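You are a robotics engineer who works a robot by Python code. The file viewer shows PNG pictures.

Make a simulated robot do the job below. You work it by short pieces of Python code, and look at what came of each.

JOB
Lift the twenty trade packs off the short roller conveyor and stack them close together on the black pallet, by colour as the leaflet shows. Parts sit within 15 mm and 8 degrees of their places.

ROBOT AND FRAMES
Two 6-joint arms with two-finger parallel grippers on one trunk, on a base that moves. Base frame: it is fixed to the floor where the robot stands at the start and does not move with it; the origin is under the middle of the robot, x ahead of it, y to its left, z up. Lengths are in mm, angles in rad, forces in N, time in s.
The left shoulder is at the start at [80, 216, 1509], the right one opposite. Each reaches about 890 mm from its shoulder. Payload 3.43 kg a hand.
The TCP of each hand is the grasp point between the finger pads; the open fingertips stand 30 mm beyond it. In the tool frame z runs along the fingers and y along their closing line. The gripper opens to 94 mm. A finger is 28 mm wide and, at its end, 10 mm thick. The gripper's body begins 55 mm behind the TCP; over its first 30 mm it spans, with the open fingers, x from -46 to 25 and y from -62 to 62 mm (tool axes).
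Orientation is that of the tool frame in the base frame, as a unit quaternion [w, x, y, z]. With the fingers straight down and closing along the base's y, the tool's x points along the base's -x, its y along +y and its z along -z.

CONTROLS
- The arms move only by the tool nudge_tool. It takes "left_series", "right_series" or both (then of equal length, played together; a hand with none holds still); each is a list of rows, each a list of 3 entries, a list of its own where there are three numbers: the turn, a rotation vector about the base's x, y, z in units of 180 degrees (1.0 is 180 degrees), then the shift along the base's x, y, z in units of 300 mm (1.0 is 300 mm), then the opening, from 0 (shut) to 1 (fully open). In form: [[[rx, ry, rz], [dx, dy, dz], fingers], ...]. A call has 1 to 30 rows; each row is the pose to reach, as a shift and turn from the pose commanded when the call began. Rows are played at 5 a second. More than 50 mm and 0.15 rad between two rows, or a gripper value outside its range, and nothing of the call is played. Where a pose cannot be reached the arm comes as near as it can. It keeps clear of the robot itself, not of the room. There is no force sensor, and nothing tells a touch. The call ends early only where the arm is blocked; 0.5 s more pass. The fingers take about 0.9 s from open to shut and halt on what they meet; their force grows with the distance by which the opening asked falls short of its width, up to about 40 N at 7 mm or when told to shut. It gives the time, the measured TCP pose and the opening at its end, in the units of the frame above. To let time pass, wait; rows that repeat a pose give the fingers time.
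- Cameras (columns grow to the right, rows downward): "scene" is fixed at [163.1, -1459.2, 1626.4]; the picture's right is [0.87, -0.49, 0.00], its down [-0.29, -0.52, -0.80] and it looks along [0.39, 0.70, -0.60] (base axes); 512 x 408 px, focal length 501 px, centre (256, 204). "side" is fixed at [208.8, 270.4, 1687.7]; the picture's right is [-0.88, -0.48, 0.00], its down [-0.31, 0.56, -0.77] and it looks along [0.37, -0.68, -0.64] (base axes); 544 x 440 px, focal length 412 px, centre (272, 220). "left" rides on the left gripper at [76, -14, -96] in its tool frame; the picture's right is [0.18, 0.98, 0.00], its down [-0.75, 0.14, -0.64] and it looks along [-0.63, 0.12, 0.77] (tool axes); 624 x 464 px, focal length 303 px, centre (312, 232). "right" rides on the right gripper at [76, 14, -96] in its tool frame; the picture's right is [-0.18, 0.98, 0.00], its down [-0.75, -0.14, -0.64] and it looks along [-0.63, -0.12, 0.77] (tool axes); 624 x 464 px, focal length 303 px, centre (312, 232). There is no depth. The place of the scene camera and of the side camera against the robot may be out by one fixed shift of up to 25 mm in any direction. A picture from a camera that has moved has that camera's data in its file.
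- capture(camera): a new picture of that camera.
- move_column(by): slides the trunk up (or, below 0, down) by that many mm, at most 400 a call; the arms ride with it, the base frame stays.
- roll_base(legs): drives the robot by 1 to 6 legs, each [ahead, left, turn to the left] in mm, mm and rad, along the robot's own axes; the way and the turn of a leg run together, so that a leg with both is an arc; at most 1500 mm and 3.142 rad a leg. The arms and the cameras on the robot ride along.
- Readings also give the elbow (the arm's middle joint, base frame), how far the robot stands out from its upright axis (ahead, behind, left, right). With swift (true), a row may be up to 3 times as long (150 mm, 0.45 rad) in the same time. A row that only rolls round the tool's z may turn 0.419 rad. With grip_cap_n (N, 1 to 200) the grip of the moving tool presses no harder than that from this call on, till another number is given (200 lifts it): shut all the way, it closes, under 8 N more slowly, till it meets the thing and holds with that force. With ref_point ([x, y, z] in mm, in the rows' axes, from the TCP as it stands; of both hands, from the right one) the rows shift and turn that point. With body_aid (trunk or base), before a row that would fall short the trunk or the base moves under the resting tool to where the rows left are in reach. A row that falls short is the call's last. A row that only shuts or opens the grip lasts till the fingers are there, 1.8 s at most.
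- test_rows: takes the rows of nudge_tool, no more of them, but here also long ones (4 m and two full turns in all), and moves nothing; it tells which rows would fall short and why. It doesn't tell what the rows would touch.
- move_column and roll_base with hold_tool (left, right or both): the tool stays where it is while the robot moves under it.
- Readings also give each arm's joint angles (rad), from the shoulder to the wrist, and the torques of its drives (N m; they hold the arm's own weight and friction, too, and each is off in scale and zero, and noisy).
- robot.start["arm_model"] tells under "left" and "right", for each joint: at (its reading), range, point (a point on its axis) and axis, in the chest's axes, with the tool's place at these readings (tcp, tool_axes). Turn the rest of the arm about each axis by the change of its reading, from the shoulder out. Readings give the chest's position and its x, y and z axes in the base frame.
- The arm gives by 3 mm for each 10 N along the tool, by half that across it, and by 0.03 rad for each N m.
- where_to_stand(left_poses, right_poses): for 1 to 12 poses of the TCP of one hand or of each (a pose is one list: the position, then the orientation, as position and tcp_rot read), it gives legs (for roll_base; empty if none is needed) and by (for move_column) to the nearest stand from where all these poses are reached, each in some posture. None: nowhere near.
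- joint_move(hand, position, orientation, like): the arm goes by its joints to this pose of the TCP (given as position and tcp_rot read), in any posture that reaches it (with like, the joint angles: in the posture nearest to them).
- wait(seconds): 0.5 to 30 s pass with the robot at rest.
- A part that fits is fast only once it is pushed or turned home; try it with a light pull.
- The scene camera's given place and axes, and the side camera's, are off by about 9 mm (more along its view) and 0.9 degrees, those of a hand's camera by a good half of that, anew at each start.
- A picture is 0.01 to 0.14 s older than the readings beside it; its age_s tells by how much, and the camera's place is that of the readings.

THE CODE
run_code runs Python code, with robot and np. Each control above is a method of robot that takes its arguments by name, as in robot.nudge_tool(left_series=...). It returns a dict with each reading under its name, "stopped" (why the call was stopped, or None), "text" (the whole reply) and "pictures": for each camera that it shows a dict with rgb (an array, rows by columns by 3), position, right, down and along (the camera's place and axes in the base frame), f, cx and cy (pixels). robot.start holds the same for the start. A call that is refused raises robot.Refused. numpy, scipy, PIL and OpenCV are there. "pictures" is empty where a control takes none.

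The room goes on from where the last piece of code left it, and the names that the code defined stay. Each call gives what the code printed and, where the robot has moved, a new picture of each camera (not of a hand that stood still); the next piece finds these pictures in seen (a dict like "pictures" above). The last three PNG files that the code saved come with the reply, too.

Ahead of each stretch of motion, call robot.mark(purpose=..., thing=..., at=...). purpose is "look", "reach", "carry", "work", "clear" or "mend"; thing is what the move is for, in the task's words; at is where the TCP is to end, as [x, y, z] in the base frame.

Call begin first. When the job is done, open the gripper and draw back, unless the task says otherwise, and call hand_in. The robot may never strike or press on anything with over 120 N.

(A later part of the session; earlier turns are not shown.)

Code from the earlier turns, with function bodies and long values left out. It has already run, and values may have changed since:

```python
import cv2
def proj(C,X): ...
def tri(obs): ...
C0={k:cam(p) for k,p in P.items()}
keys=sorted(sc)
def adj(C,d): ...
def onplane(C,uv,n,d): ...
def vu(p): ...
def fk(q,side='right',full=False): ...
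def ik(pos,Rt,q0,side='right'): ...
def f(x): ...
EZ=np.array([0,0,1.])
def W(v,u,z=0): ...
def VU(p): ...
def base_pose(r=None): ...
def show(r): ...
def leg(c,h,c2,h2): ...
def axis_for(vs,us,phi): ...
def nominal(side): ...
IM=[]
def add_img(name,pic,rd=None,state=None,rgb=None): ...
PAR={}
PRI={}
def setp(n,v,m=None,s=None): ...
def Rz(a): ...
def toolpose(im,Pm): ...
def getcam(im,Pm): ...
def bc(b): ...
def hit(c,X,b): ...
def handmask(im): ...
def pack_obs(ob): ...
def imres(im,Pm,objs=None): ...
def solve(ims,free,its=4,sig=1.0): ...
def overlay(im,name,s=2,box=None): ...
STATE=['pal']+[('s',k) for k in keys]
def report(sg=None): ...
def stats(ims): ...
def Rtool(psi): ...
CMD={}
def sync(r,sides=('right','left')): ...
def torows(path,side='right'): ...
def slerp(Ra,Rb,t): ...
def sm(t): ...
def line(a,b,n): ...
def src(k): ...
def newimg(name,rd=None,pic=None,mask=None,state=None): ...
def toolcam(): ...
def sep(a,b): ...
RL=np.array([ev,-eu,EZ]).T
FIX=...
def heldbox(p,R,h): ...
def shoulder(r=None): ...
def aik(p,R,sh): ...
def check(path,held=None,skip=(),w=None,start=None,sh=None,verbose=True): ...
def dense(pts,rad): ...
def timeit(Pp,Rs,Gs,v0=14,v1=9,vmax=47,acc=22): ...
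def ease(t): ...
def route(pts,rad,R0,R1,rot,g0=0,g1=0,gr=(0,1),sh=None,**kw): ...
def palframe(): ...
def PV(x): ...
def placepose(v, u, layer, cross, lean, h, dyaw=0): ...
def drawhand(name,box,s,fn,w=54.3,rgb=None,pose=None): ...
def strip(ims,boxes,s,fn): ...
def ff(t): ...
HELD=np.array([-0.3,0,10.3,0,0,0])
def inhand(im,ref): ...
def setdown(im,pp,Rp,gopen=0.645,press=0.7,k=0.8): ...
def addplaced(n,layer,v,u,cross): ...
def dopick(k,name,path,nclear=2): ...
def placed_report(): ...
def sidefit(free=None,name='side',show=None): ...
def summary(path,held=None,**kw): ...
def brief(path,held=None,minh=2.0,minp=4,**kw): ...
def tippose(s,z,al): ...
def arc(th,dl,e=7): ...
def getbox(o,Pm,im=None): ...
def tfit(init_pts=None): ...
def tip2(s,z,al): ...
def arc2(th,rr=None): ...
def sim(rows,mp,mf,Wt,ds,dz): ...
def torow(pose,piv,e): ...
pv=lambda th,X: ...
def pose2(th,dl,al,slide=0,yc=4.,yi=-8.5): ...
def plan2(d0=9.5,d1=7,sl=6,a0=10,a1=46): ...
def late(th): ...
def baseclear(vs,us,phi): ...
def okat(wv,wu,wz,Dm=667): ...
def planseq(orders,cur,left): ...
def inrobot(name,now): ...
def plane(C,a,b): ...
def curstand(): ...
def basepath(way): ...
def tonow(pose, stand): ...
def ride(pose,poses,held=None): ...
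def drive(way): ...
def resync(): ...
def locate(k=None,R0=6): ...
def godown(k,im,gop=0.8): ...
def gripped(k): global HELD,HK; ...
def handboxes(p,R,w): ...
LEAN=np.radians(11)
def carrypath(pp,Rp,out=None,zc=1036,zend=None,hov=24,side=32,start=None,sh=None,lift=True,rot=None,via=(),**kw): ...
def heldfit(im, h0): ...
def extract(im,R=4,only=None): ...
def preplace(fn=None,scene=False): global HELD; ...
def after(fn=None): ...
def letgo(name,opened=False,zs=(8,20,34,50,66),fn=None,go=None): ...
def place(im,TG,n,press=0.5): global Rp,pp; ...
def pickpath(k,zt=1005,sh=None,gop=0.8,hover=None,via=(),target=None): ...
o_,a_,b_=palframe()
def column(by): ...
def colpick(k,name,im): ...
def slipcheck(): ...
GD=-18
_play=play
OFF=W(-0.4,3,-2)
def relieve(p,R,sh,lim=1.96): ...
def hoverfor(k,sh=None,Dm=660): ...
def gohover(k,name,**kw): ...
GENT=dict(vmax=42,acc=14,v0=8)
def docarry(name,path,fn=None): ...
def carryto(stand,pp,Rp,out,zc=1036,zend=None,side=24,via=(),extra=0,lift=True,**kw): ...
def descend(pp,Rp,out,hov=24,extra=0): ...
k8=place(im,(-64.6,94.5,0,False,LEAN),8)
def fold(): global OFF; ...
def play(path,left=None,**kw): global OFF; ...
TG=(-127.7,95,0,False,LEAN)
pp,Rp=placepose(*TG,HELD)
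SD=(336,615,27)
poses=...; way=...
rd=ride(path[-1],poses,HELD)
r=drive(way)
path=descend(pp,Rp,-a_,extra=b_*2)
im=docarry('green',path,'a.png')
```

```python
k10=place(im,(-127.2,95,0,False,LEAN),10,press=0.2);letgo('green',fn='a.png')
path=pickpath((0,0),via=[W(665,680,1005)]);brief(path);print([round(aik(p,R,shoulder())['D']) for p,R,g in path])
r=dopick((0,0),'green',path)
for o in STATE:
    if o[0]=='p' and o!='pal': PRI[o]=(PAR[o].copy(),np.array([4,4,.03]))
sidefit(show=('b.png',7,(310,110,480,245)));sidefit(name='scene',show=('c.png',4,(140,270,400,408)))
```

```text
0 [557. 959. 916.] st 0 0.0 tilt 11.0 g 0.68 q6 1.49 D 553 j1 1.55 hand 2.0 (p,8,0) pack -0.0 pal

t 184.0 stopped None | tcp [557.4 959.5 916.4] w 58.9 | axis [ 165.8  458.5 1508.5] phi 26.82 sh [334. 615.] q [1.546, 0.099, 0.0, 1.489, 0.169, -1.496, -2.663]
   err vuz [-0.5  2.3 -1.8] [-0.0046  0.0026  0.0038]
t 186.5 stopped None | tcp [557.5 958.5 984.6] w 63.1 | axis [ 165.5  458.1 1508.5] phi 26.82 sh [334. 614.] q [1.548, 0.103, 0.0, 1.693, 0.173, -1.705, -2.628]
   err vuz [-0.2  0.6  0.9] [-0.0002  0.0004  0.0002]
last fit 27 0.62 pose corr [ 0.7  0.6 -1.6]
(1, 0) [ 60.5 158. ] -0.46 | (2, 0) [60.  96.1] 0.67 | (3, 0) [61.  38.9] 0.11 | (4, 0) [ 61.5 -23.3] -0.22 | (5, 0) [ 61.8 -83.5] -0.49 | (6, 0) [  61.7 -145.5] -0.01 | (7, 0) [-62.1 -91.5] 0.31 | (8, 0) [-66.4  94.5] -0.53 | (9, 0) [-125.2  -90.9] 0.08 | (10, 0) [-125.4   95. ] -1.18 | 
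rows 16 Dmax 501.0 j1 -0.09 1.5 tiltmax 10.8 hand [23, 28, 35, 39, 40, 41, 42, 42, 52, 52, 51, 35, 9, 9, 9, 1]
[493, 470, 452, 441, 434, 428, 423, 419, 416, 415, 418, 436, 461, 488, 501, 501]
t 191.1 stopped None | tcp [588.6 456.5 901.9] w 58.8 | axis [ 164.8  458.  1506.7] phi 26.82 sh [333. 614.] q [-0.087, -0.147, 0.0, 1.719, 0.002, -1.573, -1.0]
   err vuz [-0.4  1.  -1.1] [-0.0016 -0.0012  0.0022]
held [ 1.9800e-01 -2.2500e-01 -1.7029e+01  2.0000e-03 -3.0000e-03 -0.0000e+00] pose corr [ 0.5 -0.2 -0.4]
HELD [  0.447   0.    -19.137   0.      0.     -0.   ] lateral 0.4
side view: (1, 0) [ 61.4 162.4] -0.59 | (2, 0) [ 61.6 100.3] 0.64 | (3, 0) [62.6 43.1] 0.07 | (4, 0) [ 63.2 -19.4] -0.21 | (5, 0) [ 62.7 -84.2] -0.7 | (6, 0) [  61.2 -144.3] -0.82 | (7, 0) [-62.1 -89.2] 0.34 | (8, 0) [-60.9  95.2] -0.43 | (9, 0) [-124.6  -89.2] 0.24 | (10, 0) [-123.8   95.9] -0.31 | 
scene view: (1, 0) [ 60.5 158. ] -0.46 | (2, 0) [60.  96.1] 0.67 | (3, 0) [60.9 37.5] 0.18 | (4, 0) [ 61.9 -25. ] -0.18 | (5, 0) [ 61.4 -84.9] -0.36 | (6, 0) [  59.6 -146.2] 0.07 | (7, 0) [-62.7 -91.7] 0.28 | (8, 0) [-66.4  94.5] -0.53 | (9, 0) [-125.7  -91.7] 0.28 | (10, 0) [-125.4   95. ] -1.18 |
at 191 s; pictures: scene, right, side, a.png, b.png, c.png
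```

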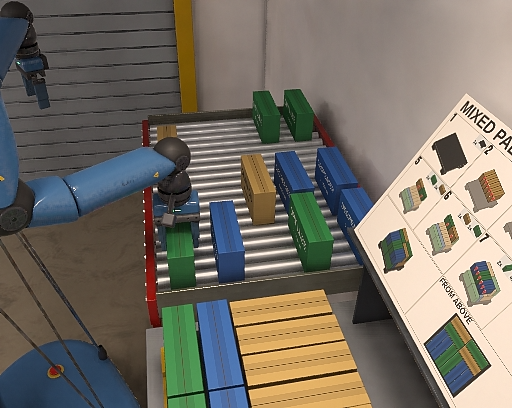

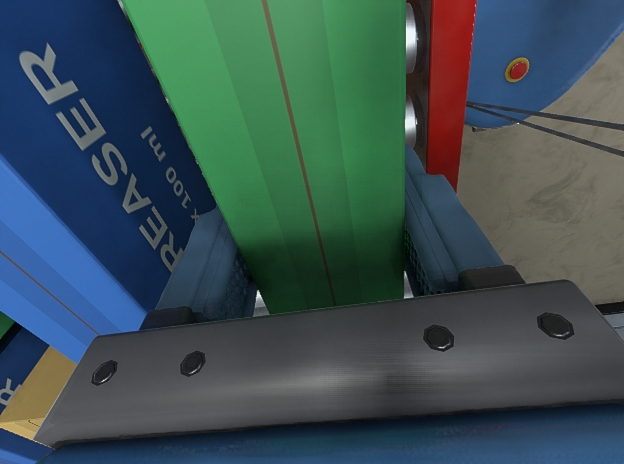

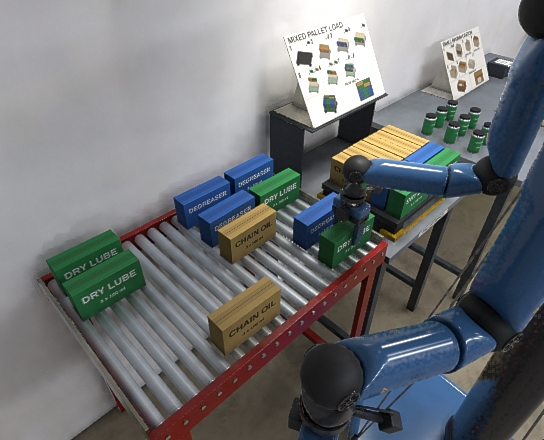

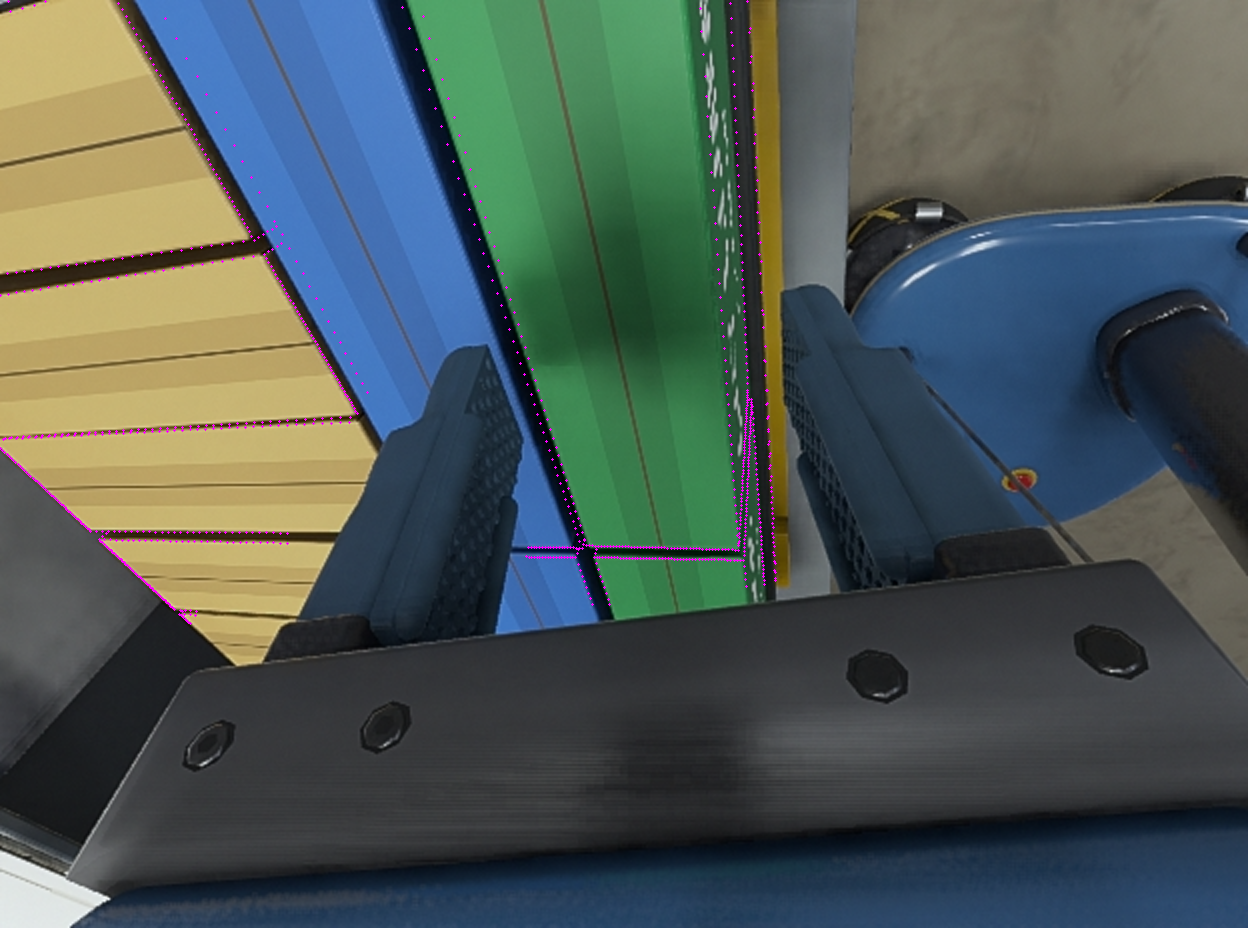

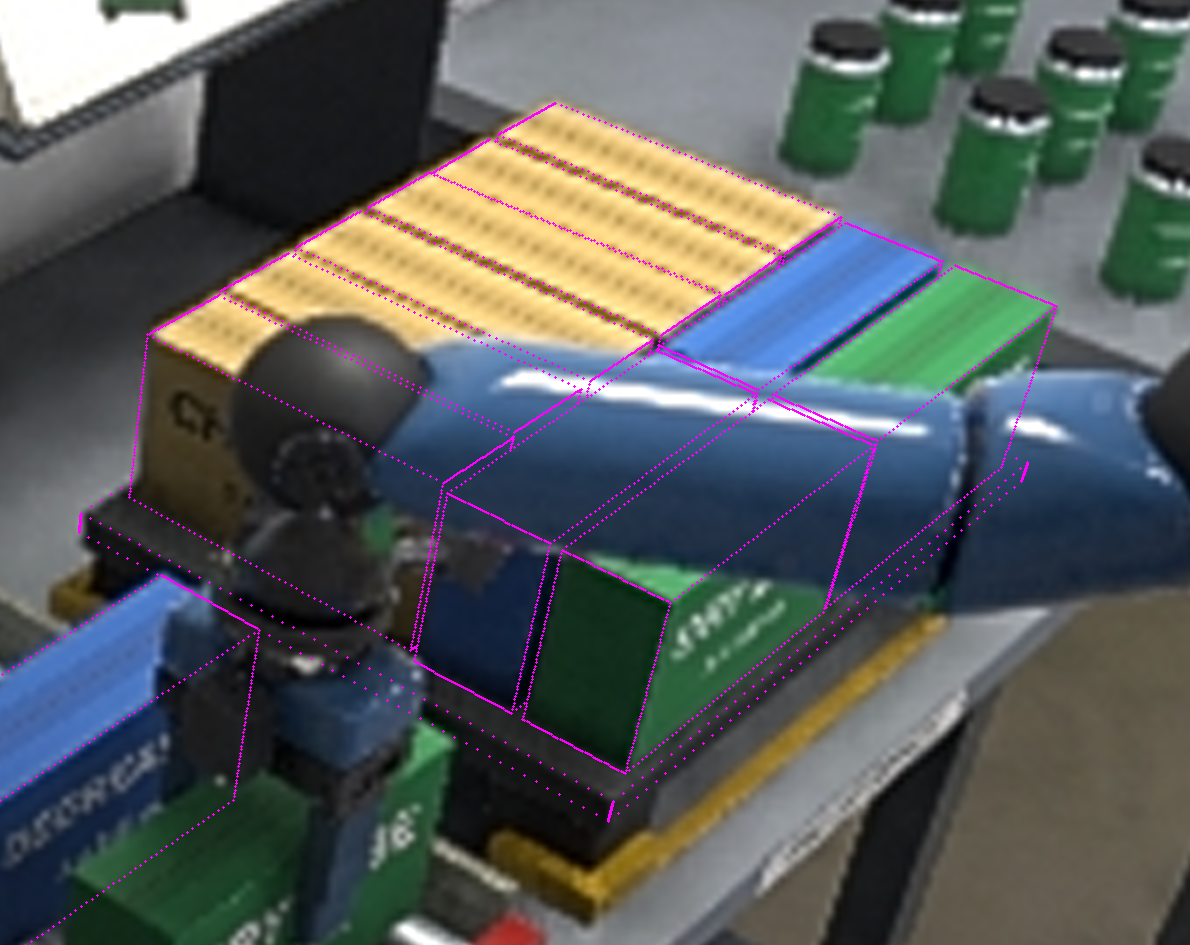

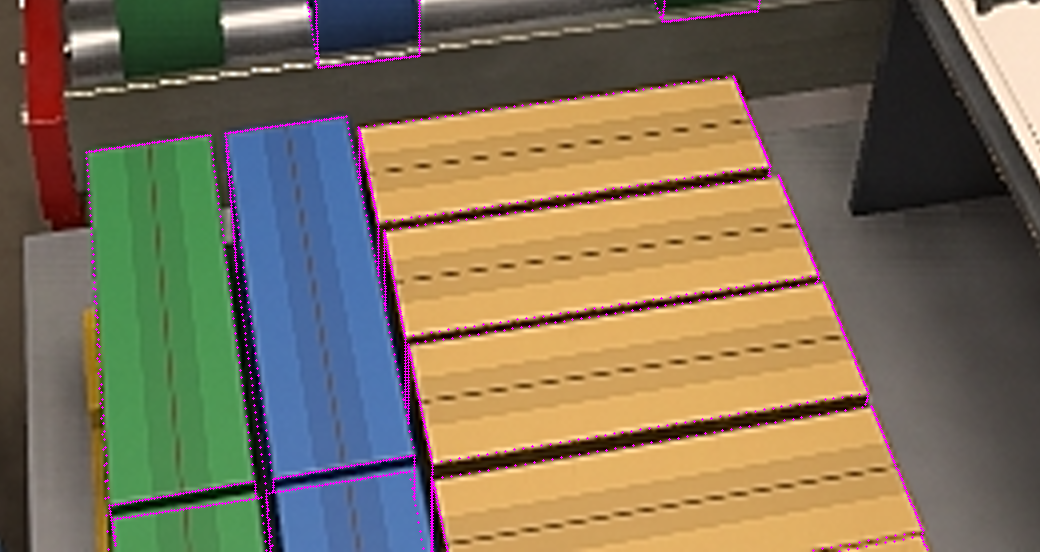

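```python
PRI['dim']=(np.array([180,56,100.]),np.array([.3,.3,.4]));PAR['zc']-=100-PAR['dim'][2];PAR['dim'][2]=100
pls=[o for o in STATE if o[0]=='p' and o!='pal'];ia=[i_ for i_ in IM if i_['name']=='right' and k10 in i_['state'] and all(o[0]!='h' for o in i_['state'])][0]
B=o_+a_*-62.8+b_*94.5;PAR[k8][:2]=B[:2];B=o_+a_*-125.5+b_*95;PAR[k10][:]=[B[0],B[1],PAR['pal'][2]]
ib=newimg('side',mask=[[(340,160),(355,152),(450,162),(490,160),(490,200),(445,199),(372,192),(378,260),(330,260),(330,190)]])
ic=newimg('scene',mask=IM[0]['mask']+[[(0,0),(60,0),(60,130),(200,130),(205,250),(150,250),(140,408),(0,408)]])
rec=[ia,ib,ic];use=IM[:9]+rec
for o in pls: PRI[o]=(PAR[o].copy(),np.array([3,3,.02]))
fr=['dim','zc','pal','scene','side','right','left']+pls+[('s',k) for k in keys]+[('i',i_['id']) for i_ in use if i_['name'] in('right','left')]
for R in(5,3):
    for i_ in use: i_['obs']=pack_obs(extract(i_,R if i_['name'] in('right','left') else 2))
    sg=solve(use,fr,its=3)
report(sg);stats(rec);o_,a_,b_=palframe();placed_report();print('top on conveyor',src((1,0))[0][2])
overlay(ia,'a.png');overlay(ib,'b.png',7,(310,110,480,245))
```

```text
dim [180.   56.   99.3] zc [821.3]
pal [698.6 863.9 830.5] 0.25 [399.9 320. ] [0.685 0.678 0.002 0.491 0.405 1.419]
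scene [-4.4 25.   2.4] [-0.0113 -0.011   0.0163] [1.5 1.3 2.1]
side [-20.   11.2   4.3] [ 0.001   0.0046 -0.0007] [1.4 1.2 2. ]
right [-2.4 -4.3  3.2] [-0.0035  0.0033  0.0058] [0.6 0.5 1.3]
left [-2.  -0.4  1. ] [ 0.0045 -0.0046 -0.0006] [0.9 1.  1.4]
62 right 138 med 0.07 in 0.98 [-3.381e-01 -4.468e-01 -7.902e-01 -0.000e+00  5.000e-04  3.000e-04]
64 side 573 med 0.17 in 0.97 []
65 scene 517 med 0.08 in 0.95 []
(1, 0) [ 61.5 158.1] -0.46 | (2, 0) [61.4 96.1] 0.81 | (3, 0) [61.4 38.8] 0.27 | (4, 0) [ 62.2 -23.6] -0.2 | (5, 0) [ 61.7 -83.7] -0.31 | (6, 0) [  59.9 -145. ] 0.09 | (7, 0) [-62.5 -90.4] 0.42 | (8, 0) [-61.4  94.3] -0.07 | (9, 0) [-125.5  -90.4] 0.27 | (10, 0) [-124.3   95. ] -0.0 | 
top on conveyor 920.5886779027035
at 191 s; pictures: a.png, b.png
```

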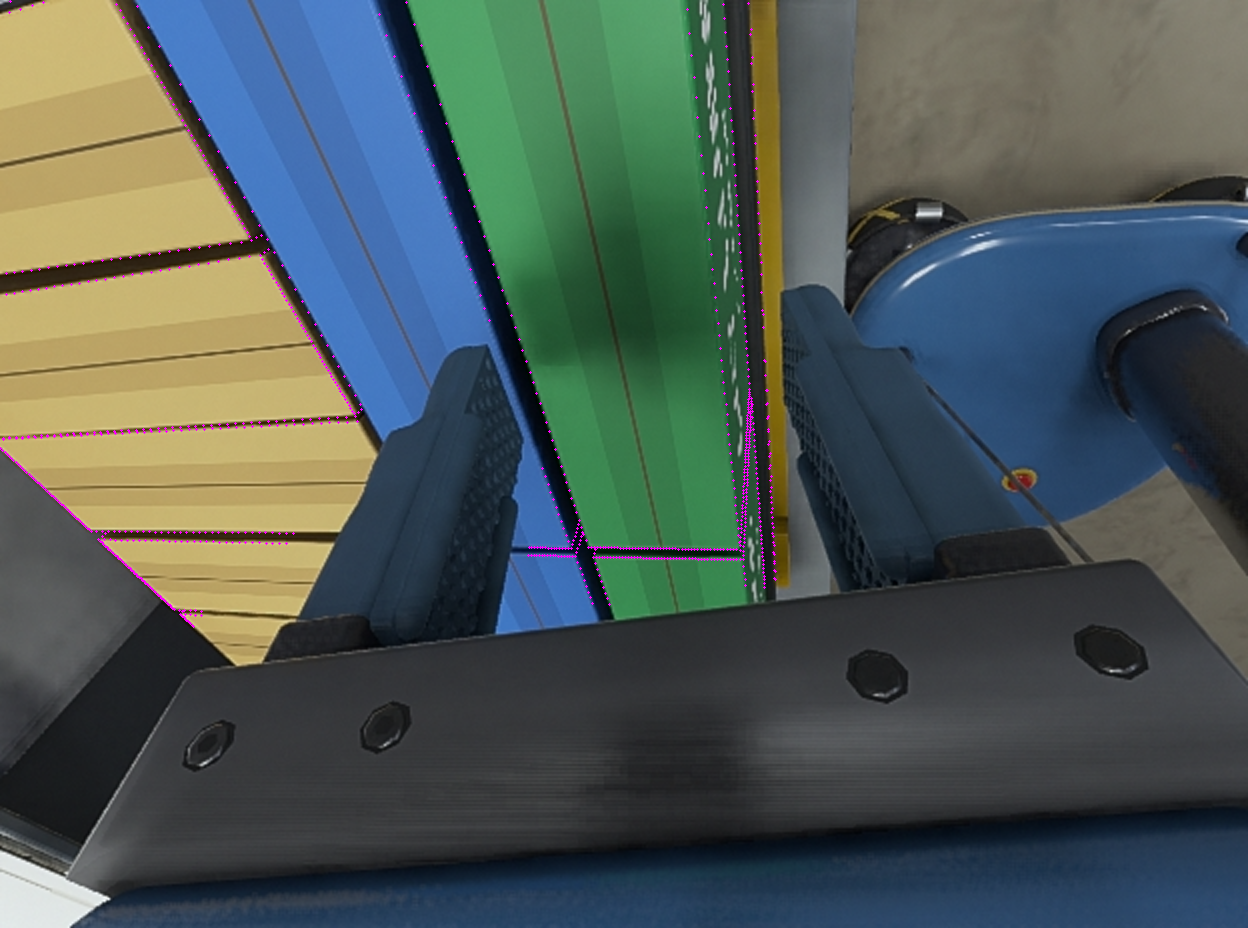

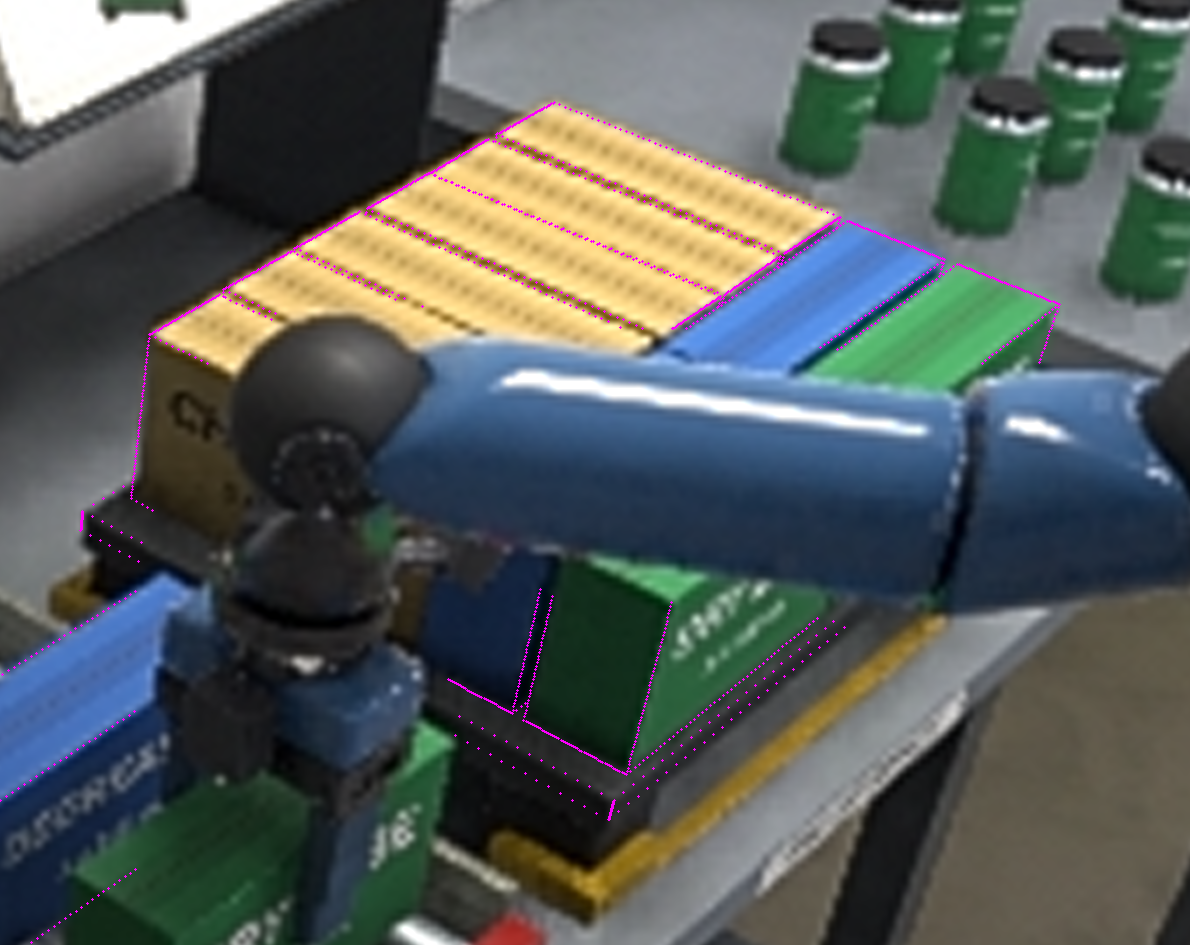

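```python
Cs_,Cd_=adj(C0['scene'],PAR['scene']),adj(C0['side'],PAR['side'])
print(VU(tri([(Cs_,(350+3/4,85+560/4)),(Cd_,(270+340/8,5+1012/8))])),VU(tri([(Cs_,(354.2,228.8)),(Cd_,(313.1,128.1))])))
def carry2(pp,Rp,out,via=(),zc=1040,side=45,hov=24,lift=True,rot=None,extra=0,up=12,**kw):
    p0,R0,_=CMD['right'];p3=pp-Rp[:,2]*hov+out*2+extra;p2=p3+out*side+EZ*up+extra*3;n=len(via);kw={**GENT,**kw}
    if lift: return route([p0,[*p0[:2],zc],*via,p2,p3],[(22,45)]+[(200,200)]*n+[(70,35)],R0,Rp,rot or(1,1.95+n),**kw)
    return route([p0,*via,p2,p3],[(200,200)]*n+[(70,35)],R0,Rp,rot or(0,.95+n),**kw)
TG=(122.3,94.5,1,False,0);pp,Rp=placepose(*TG,HELD)
path=carry2(pp,Rp,-a_,side=35,via=[W(700,650,1042)]);summary(path,HELD)
print(robot.test_rows(right_series=torows(path+[(pp,Rp,0)]))['text'])
```

```text
[ 902.56898703  637.96637294 1033.79258881] [ 907.56728115  649.90754765 1036.99395589]
0 [589. 456. 916.] st 13 0.0 tilt 0.0 g 0.0 q6 1.62 D 489 j1 -0.09 hand 31.3 (s,(1,0)) pack 5.3 stop
1 [589. 456. 943.] st 27 0.0 tilt 0.0 g 0.0 q6 1.70 D 468 j1 -0.09 hand 31.3 (s,(1,0)) pack 7.2 stop
2 [589. 456. 982.] st 39 0.0 tilt 0.0 g 0.0 q6 1.83 D 439 j1 -0.09 hand 36.3 (s,(1,0)) pack 40.4 stop
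3 [ 589.  456. 1014.] st 32 0.0 tilt 0.0 g 0.0 q6 1.93 D 416 j1 -0.09 hand 47.5 (s,(1,0)) pack 46.9 (s,(1,0))
4 [ 593.  462. 1032.] st 20 0.03 tilt 1.6 g 0.0 q6 1.96 D 400 j1 -0.06 hand 79.8 (s,(1,0)) pack 44.2 (s,(1,0))
5 [ 606.  486. 1040.] st 29 0.03 tilt 3.0 g 0.0 q6 1.96 D 392 j1 0.03 hand 87.4 (s,(1,0)) pack 40.4 (s,(1,0))
6 [ 626.  522. 1041.] st 41 0.01 tilt 3.1 g 0.0 q6 1.96 D 395 j1 0.16 hand 91.7 (s,(1,0)) pack 40.9 (s,(1,0))
7 [ 646.  559. 1041.] st 42 0.01 tilt 3.2 g 0.0 q6 1.96 D 402 j1 0.29 hand 91.8 (s,(1,0)) pack 41.3 (s,(1,0))
8 [ 664.  597. 1042.] st 42 0.01 tilt 3.2 g 0.0 q6 1.96 D 413 j1 0.41 hand 167.2 stop pack 29.2 (p,7,0)
9 [ 681.  635. 1042.] st 42 0.01 tilt 3.1 g 0.0 q6 1.96 D 426 j1 0.53 hand 83.5 (p,6,0) pack 30.3 (p,7,0)
10 [ 697.  674. 1042.] st 42 0.01 tilt 2.7 g 0.0 q6 1.96 D 443 j1 0.63 hand 80.8 (p,7,0) pack 31.0 (p,7,0)
11 [ 712.  713. 1043.] st 42 0.02 tilt 1.9 g 0.0 q6 1.96 D 464 j1 0.72 hand 81.2 (p,7,0) pack 31.6 (p,6,0)
12 [ 726.  753. 1043.] st 42 0.02 tilt 0.7 g 0.0 q6 1.96 D 488 j1 0.81 hand 82.3 (p,6,0) pack 32.3 (p,6,0)
13 [ 738.  793. 1044.] st 42 0.01 tilt 0.0 g 0.0 q6 1.94 D 512 j1 0.88 hand 83.5 (p,5,0) pack 33.3 (p,6,0)
14 [ 750.  833. 1044.] st 42 0.0 tilt 0.0 g 0.0 q6 1.91 D 537 j1 0.95 hand 72.9 shelf pack 34.1 (p,2,0)
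15 [ 761.  873. 1045.] st 42 0.0 tilt 0.0 g 0.0 q6 1.86 D 562 j1 1.01 hand 61.8 shelf pack 34.6 (p,2,0)
16 [ 773.  914. 1045.] st 42 0.0 tilt 0.0 g 0.0 q6 1.80 D 591 j1 1.07 hand 58.0 shelf pack 35.0 (p,1,0)
17 [ 788.  946. 1043.] st 36 0.0 tilt 0.0 g 0.0 q6 1.72 D 620 j1 1.10 hand 52.1 shelf pack 33.4 (p,4,0)
18 [ 806.  958. 1039.] st 21 0.0 tilt 0.0 g 0.0 q6 1.65 D 641 j1 1.10 hand 34.6 shelf pack 28.6 (p,1,0)
19 [ 819.  957. 1034.] st 14 0.0 tilt 0.0 g 0.0 q6 1.59 D 653 j1 1.08 hand 21.2 shelf pack 24.0 (p,1,0)

every row is in reach
at 191 s; pictures: scene, side
```

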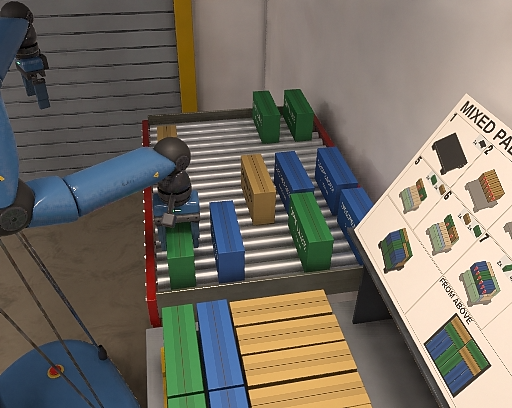

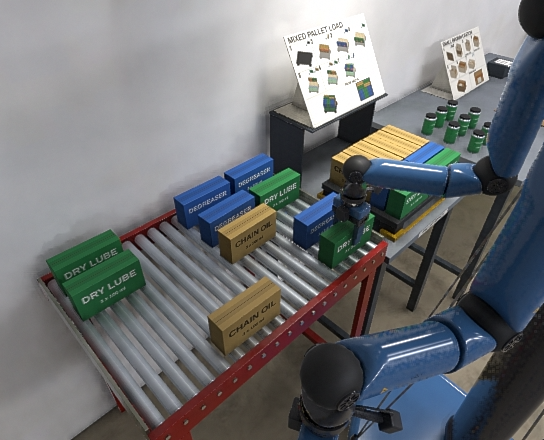

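```python
FIX['shelf']=(W(995,870,1020),RL,np.array([100,242,22.]))
im=docarry('green',path,'a.png')
```

```text
rows 20 Dmax 653.0 j1 -0.09 1.1 tiltmax 3.2 hand [31, 31, 36, 47, 79, 87, 91, 91, 99, 83, 80, 81, 82, 83, 82, 71, 59, 56, 41, 28] pack [5, 7, 40, 46, 44, 40, 40, 41, 29, 30, 31, 31, 32, 33, 34, 34, 35, 33, 28, 24]
t 195.5 stopped None | tcp [ 819.5  957.8 1033.3] w 58.8 | axis [ 166.2  457.9 1506.7] phi 26.82 sh [335. 614.] q [1.087, 0.766, 0.0, 0.819, 0.003, -1.588, -2.189]
   err vuz [ 0.2  0.4 -0.7] [ 0.004  -0.0021 -0.0056]
slip 0.2 held [ 1.9800e-01 -1.8500e-01 -1.6804e+01  1.0000e-03 -3.0000e-03 -0.0000e+00] pose corr [ 0.9  0.4 -0.7] fit 66 0.06 1.0
(1, 0) [ 61.5 158.1] -0.46 | (2, 0) [61.4 96. ] 0.79 | (3, 0) [61.4 38.8] 0.28 | (4, 0) [ 62.2 -23.6] -0.2 | (5, 0) [ 61.7 -83.7] -0.31 | (6, 0) [  59.9 -145. ] 0.09 | (7, 0) [-62.6 -90.4] 0.41 | (8, 0) [-61.8  94.3] -0.05 | (9, 0) [-125.3  -90.4] 0.26 | (10, 0) [-124.3   95. ] -0.0 |
at 195 s; pictures: scene, right, side, a.png
```

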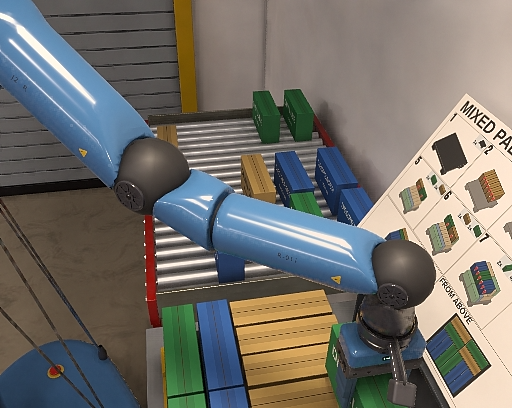

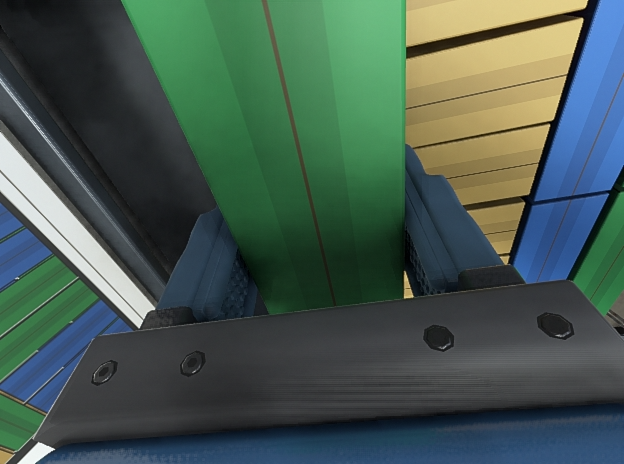

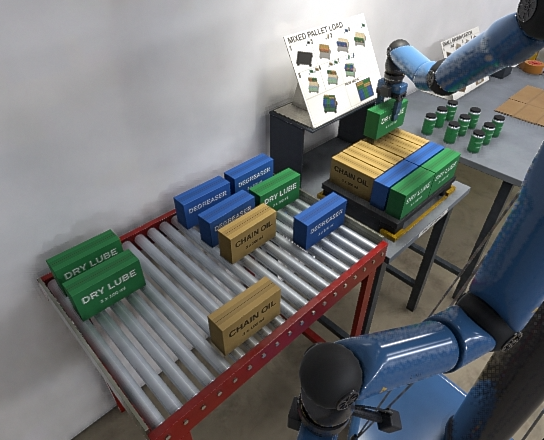

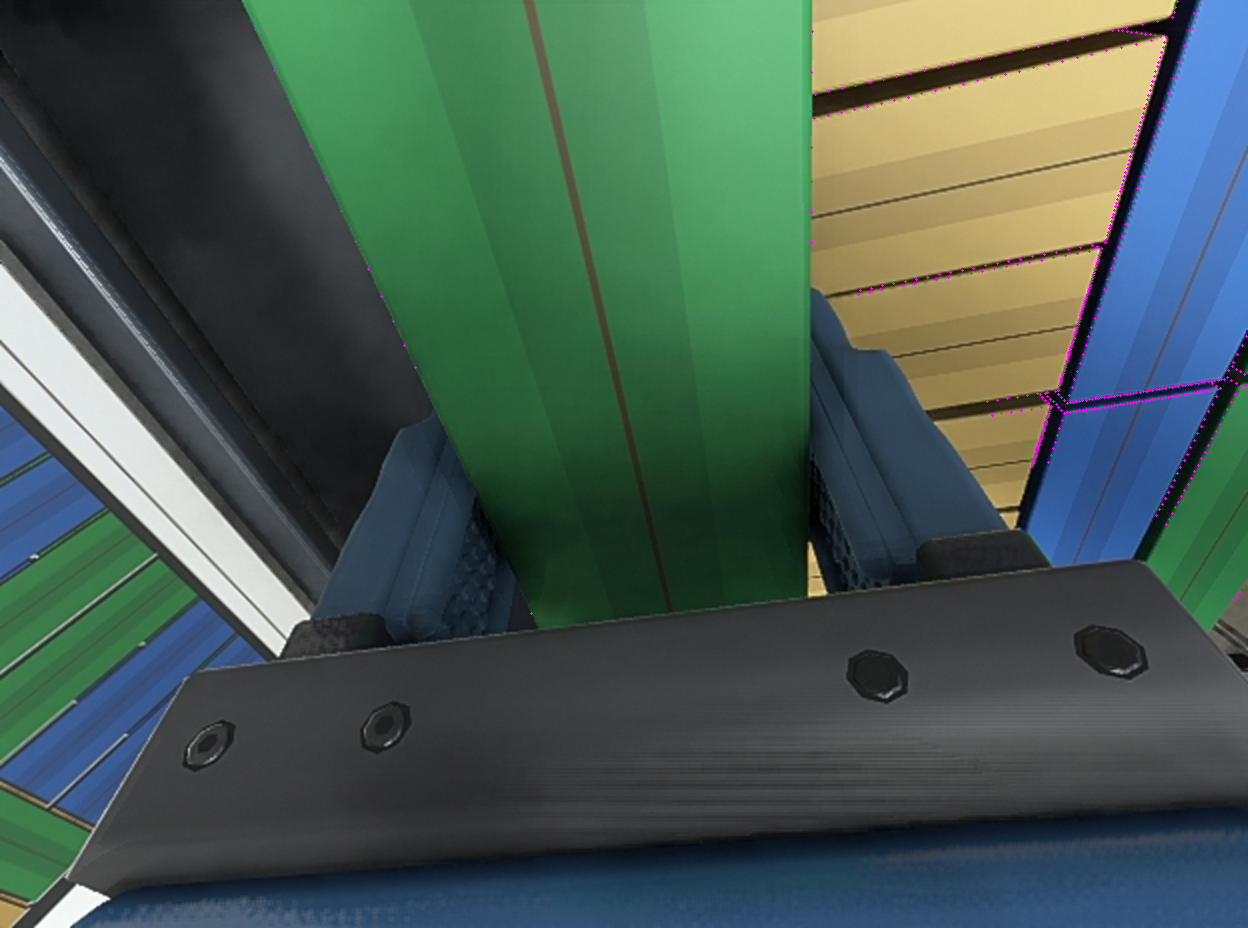

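```python
k11=place(im,(122.5,94.5,1,False,0),11,press=0.2);letgo('green',fn='a.png',go=0.72,zs=(12,32,52,68))
SE=(336,520,27);legs,poses,cl=basepath([SE]);print(cl.round())
path=pickpath((0,2),hover=100,target=SE,via=[W(690,620,1030)]);brief(path);rd=ride(path[-1],poses);print(rd)
robot.mark(purpose='reach',thing='tan trade pack',at=(src((0,2))[0]+EZ*GD).tolist())
r=play(path);r=drive([SE]);print(curstand(),baseclear(*curstand()))
```

```text
0 [ 821.  957. 1010.] st 0 0.0 tilt 0.0 g 0.68 q6 1.49 D 663 j1 1.08 hand 20.6 leaflet pack 0.0 (p,1,0)

t 196.4 stopped None | tcp [ 821.3  957.4 1011. ] w 58.8 | axis [ 163.9  457.7 1508.7] phi 26.82 sh [332. 614.] q [1.08, 0.789, 0.0, 0.703, 0.0, -1.492, -2.192]
   err vuz [0.5 1.1 0.6] [ 0.0026 -0.0011  0.0015]
t 198.4 stopped None | tcp [ 819.9  958.1 1077.5] w 68.1 | axis [ 165.1  457.2 1508.9] phi 26.82 sh [333. 614.] q [1.082, 0.763, 0.0, 0.96, -0.002, -1.723, -2.194]
   err vuz [-1.1  1.4 -1.1] [ 0.0022 -0.0038 -0.0013]
last fit 52 0.11 pose corr [ 0.9  0.5 -0.7]
(1, 0) [ 61.5 158.1] -0.46 | (2, 0) [61.4 95.9] 0.76 | (3, 0) [61.4 38.8] 0.25 | (4, 0) [ 62.2 -23.6] -0.2 | (5, 0) [ 61.7 -83.6] -0.31 | (6, 0) [  59.8 -145. ] 0.09 | (7, 0) [-62.6 -90.4] 0.4 | (8, 0) [-61.9  94.3] -0.11 | (9, 0) [-125.3  -90.4] 0.17 | (10, 0) [-124.3   95. ] -0.0 | (11, 1) [122.6  91.8] 0.02 | 
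[40. 39. 39. 38. 38. 38. 37. 38. 37. 37. 37. 37.]
rows 19 Dmax 617.0 j1 -0.61 1.06 tiltmax 3.0 hand [20, 24, 24, 29, 87, 92, 84, 80, 99, 76, 72, 68, 66, 63, 62, 99, 99, 53, 52]
(52, ('s', (0, 2)))
t 203.0 stopped None | tcp [ 578.7  153.7 1002.8] w 75.0 | axis [ 165.1  456.9 1508.9] phi 26.82 sh [333. 613.] q [-0.613, 0.485, 0.0, 1.211, -0.002, -1.693, -0.471]
   err vuz [-2.2 -0.3  0.2] [ 0.0016  0.0012 -0.0027]
t 204.7 stopped None | tcp [ 578.9   54.5 1001.5] w 75.0 | axis [ 164.7  359.  1507.9] phi 27.08 sh [334. 515.] q [-0.613, 0.485, 0.0, 1.211, -0.002, -1.693, -0.471]
[333.73800522 514.59396857  27.07993997] 40.66314350767248
at 205 s; pictures: scene, right, left, side, a.png
```

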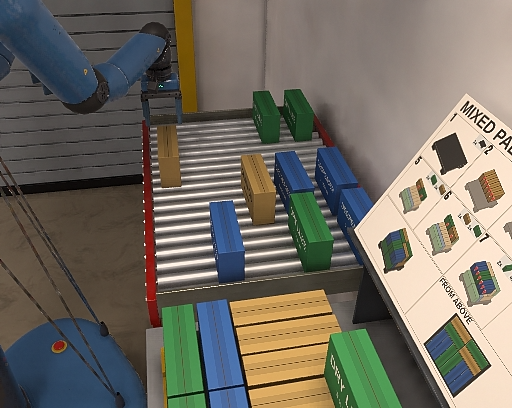

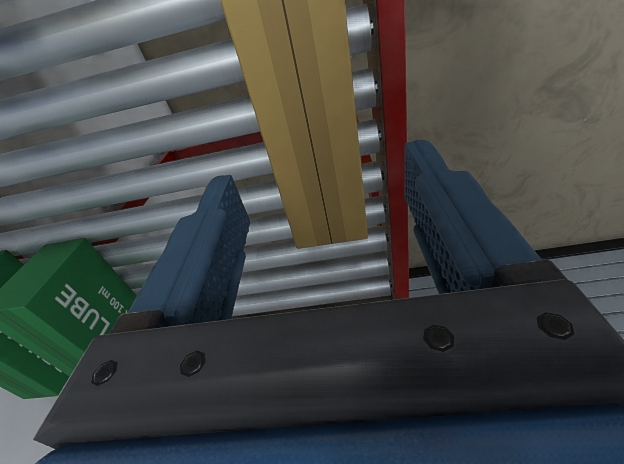

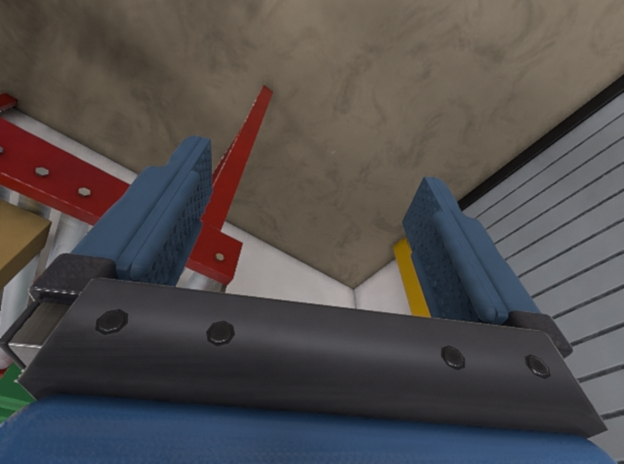

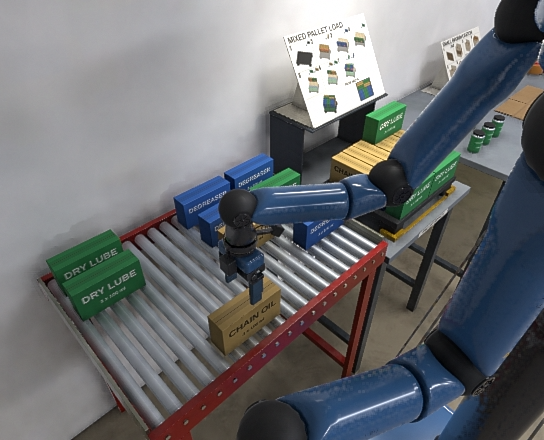

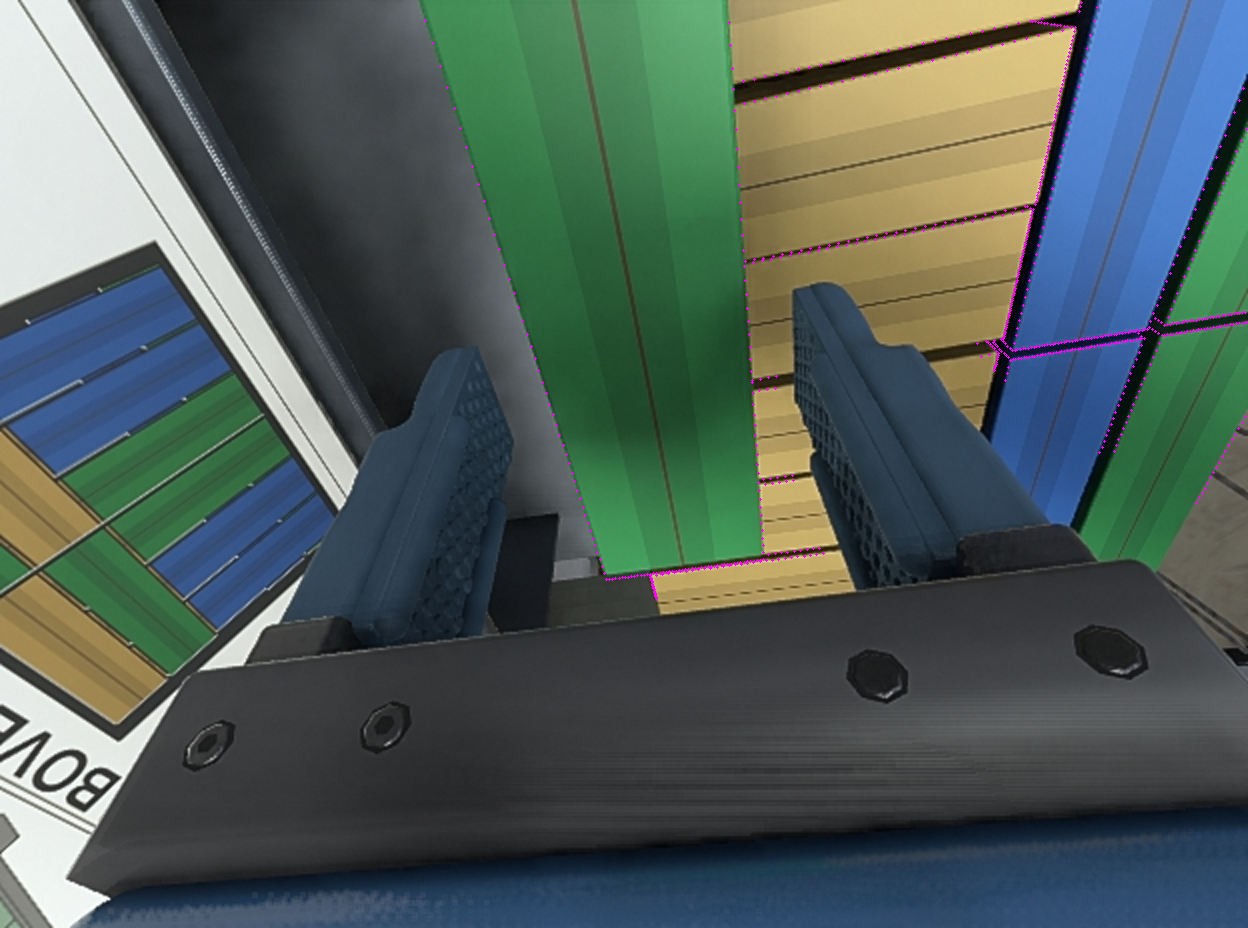

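```python
def fixfit(free,s=3):
    ib=newimg('side');ic=newimg('scene')
    for o in free: PRI[o]=(PAR[o].copy(),np.array([s,s,.02]))
    for R in(2.5,2):
        for i_ in(ib,ic): i_['obs']=pack_obs(extract(i_,R,only=free))
        solve([ib,ic],free,its=3)
    print('fixed cameras:',[(o[1:],PV([*PAR[o][:2],0])[:2].round(1).tolist()) for o in free]);IM.pop();IM.pop()
fixfit([k11])
im=locate((0,2));path=godown((0,2),im);brief(path);r=dopick((0,2),'tan',path)
TG=(122.5,-91.5,1,False,0);pp,Rp=placepose(*TG,HELD)
path=carry2(pp,Rp,-a_,side=30,extra=-b_*4,via=[W(700,430,1040)],zc=1038);brief(path,HELD)
```

```text
fixed cameras: [((11, 1), [123.3, 94.8])]
pose corr [-1.  -0.9 -0.1] fit 108 0.13 0.97 pack moved [0.3 0.7 0. ]
rows 5 Dmax 654.0 j1 -0.6 -0.6 tiltmax 0.1 hand [32, 8, 8, 8, 0]
t 207.1 stopped None | tcp [585.5  65.2 903.2] w 59.2 | axis [ 166.3  364.3 1507.8] phi 27.07 sh [335. 520.] q [-0.593, 0.529, 0.0, 0.822, 0.002, -1.351, -0.489]
   err vuz [2.2 4.  0.6] [ 0.      0.     -0.0026]
held [-5.243e+00 -2.510e-01 -1.487e+01  0.000e+00  1.000e-03 -1.000e-03] pose corr [-0.7 -0.4 -0.4]
HELD [-4.8840e+00  0.0000e+00 -1.6852e+01  0.0000e+00  0.0000e+00 -1.0000e-03] lateral 1.9
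rows 25 Dmax 649.0 j1 -0.6 0.96 tiltmax 2.1 hand [59, 78, 99, 99, 99, 99, 99, 99, 99, 99, 99, 99, 88, 88, 89, 89, 90, 91, 88, 77, 66, 59, 56, 40, 29] pack [6, 25, 57, 92, 99, 99, 99, 99, 99, 48, 35, 35, 35, 35, 36, 37, 38, 39, 31, 32, 33, 34, 32, 15, 10]
at 207 s; pictures: scene, right, left, side
```

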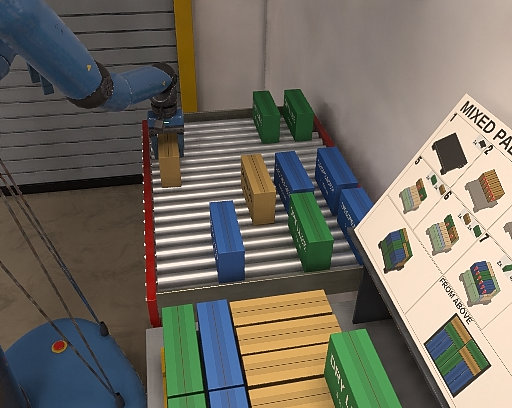

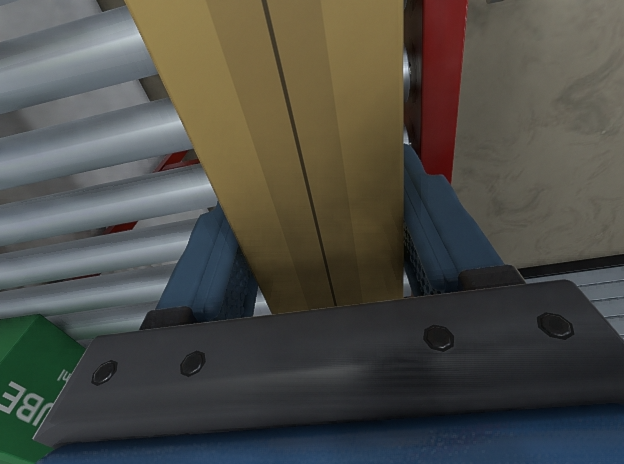

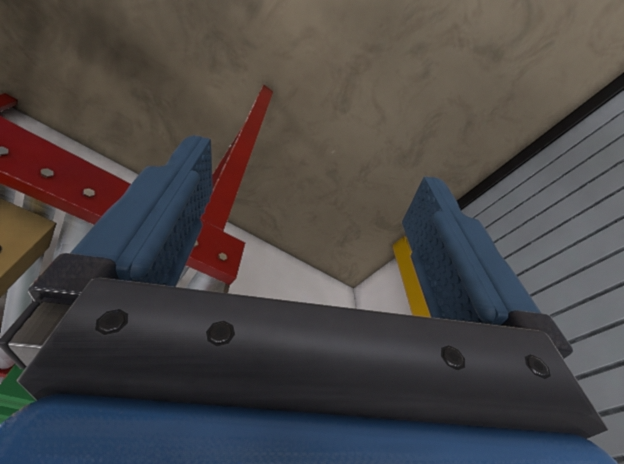

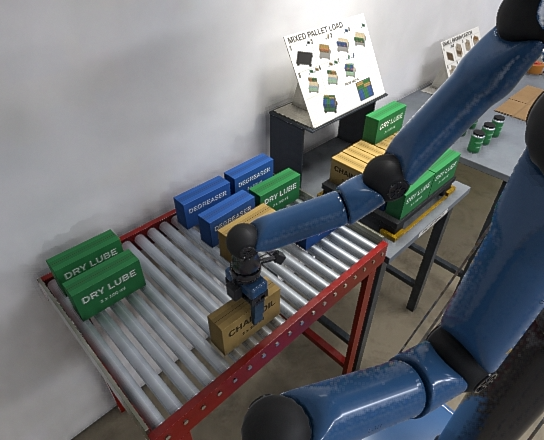

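```python
def heldx(im,fn=None):
    pt,Rt=toolpose(im,PAR);k=('h',999);setp(k,HELD,s=[4,1,1,.005,.005,.005]);ims=[]
    for n_ in('scene','side'):
        i_=newimg(n_,state=STATE+[k]);i_['pt'],i_['Rt']=pt,Rt;m=[]
        for b in handboxes(pt,Rt,59): m.append(cv2.convexHull(proj(getcam(i_,PAR),bc(b)).astype('int32'))[:,0].tolist())
        i_['mask']=m;ims.append(i_)
    for R in(2.5,2):
        for i_ in ims: i_['obs']=pack_obs(extract(i_,R,only=[k]))
        sg=solve(ims,[k],its=3)
    print('held by fixed cameras',PAR[k][:3].round(1),'+-',sg[k][0].round(1),'assumed',HELD[:3].round(1))
    if fn: overlay(ims[0],fn,4,(140,220,420,408))
    IM.pop();IM.pop()
im=docarry('tan',path);heldx(im,'a.png')
```

```text
rows 25 Dmax 649.0 j1 -0.6 0.96 tiltmax 2.1 hand [59, 78, 99, 99, 99, 99, 99, 99, 99, 99, 99, 99, 88, 88, 89, 89, 90, 91, 88, 77, 66, 59, 56, 40, 29] pack [6, 25, 57, 92, 99, 99, 99, 99, 99, 48, 35, 35, 35, 35, 36, 37, 38, 39, 31, 32, 33, 34, 32, 15, 10]
t 212.6 stopped None | tcp [ 819.   777.  1035.5] w 59.2 | axis [ 166.6  365.3 1507.9] phi 27.07 sh [336. 521.] q [0.962, 0.574, 0.0, 1.168, 0.0, -1.742, -2.063]
   err vuz [ 0.3  4.2 -0.8] [-0.0004 -0.0028 -0.0003]
slip 0.0 held [-5.243e+00 -2.470e-01 -1.487e+01  6.000e-03 -5.000e-03 -3.000e-03] pose corr [ 0.8 -0.6 -0. ] fit 69 0.1 0.99
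(1, 0) [ 61.5 158.1] -0.46 | (2, 0) [61.4 95.9] 0.76 | (3, 0) [61.4 38.8] 0.25 | (4, 0) [ 62.2 -23.6] -0.2 | (5, 0) [ 61.7 -83.6] -0.28 | (6, 0) [  59.8 -145. ] 0.09 | (7, 0) [-62.8 -90.2] 0.42 | (8, 0) [-61.9  94.3] -0.11 | (9, 0) [-125.3  -90.4] 0.17 | (10, 0) [-124.3   95. ] -0.0 | (11, 1) [123.3  94.8] 0.14 | 
held by fixed cameras [ -5.   -0.2 -16.7] +- 0.8 assumed [ -4.9   0.  -16.9]
at 213 s; pictures: scene, right, side, a.png
```

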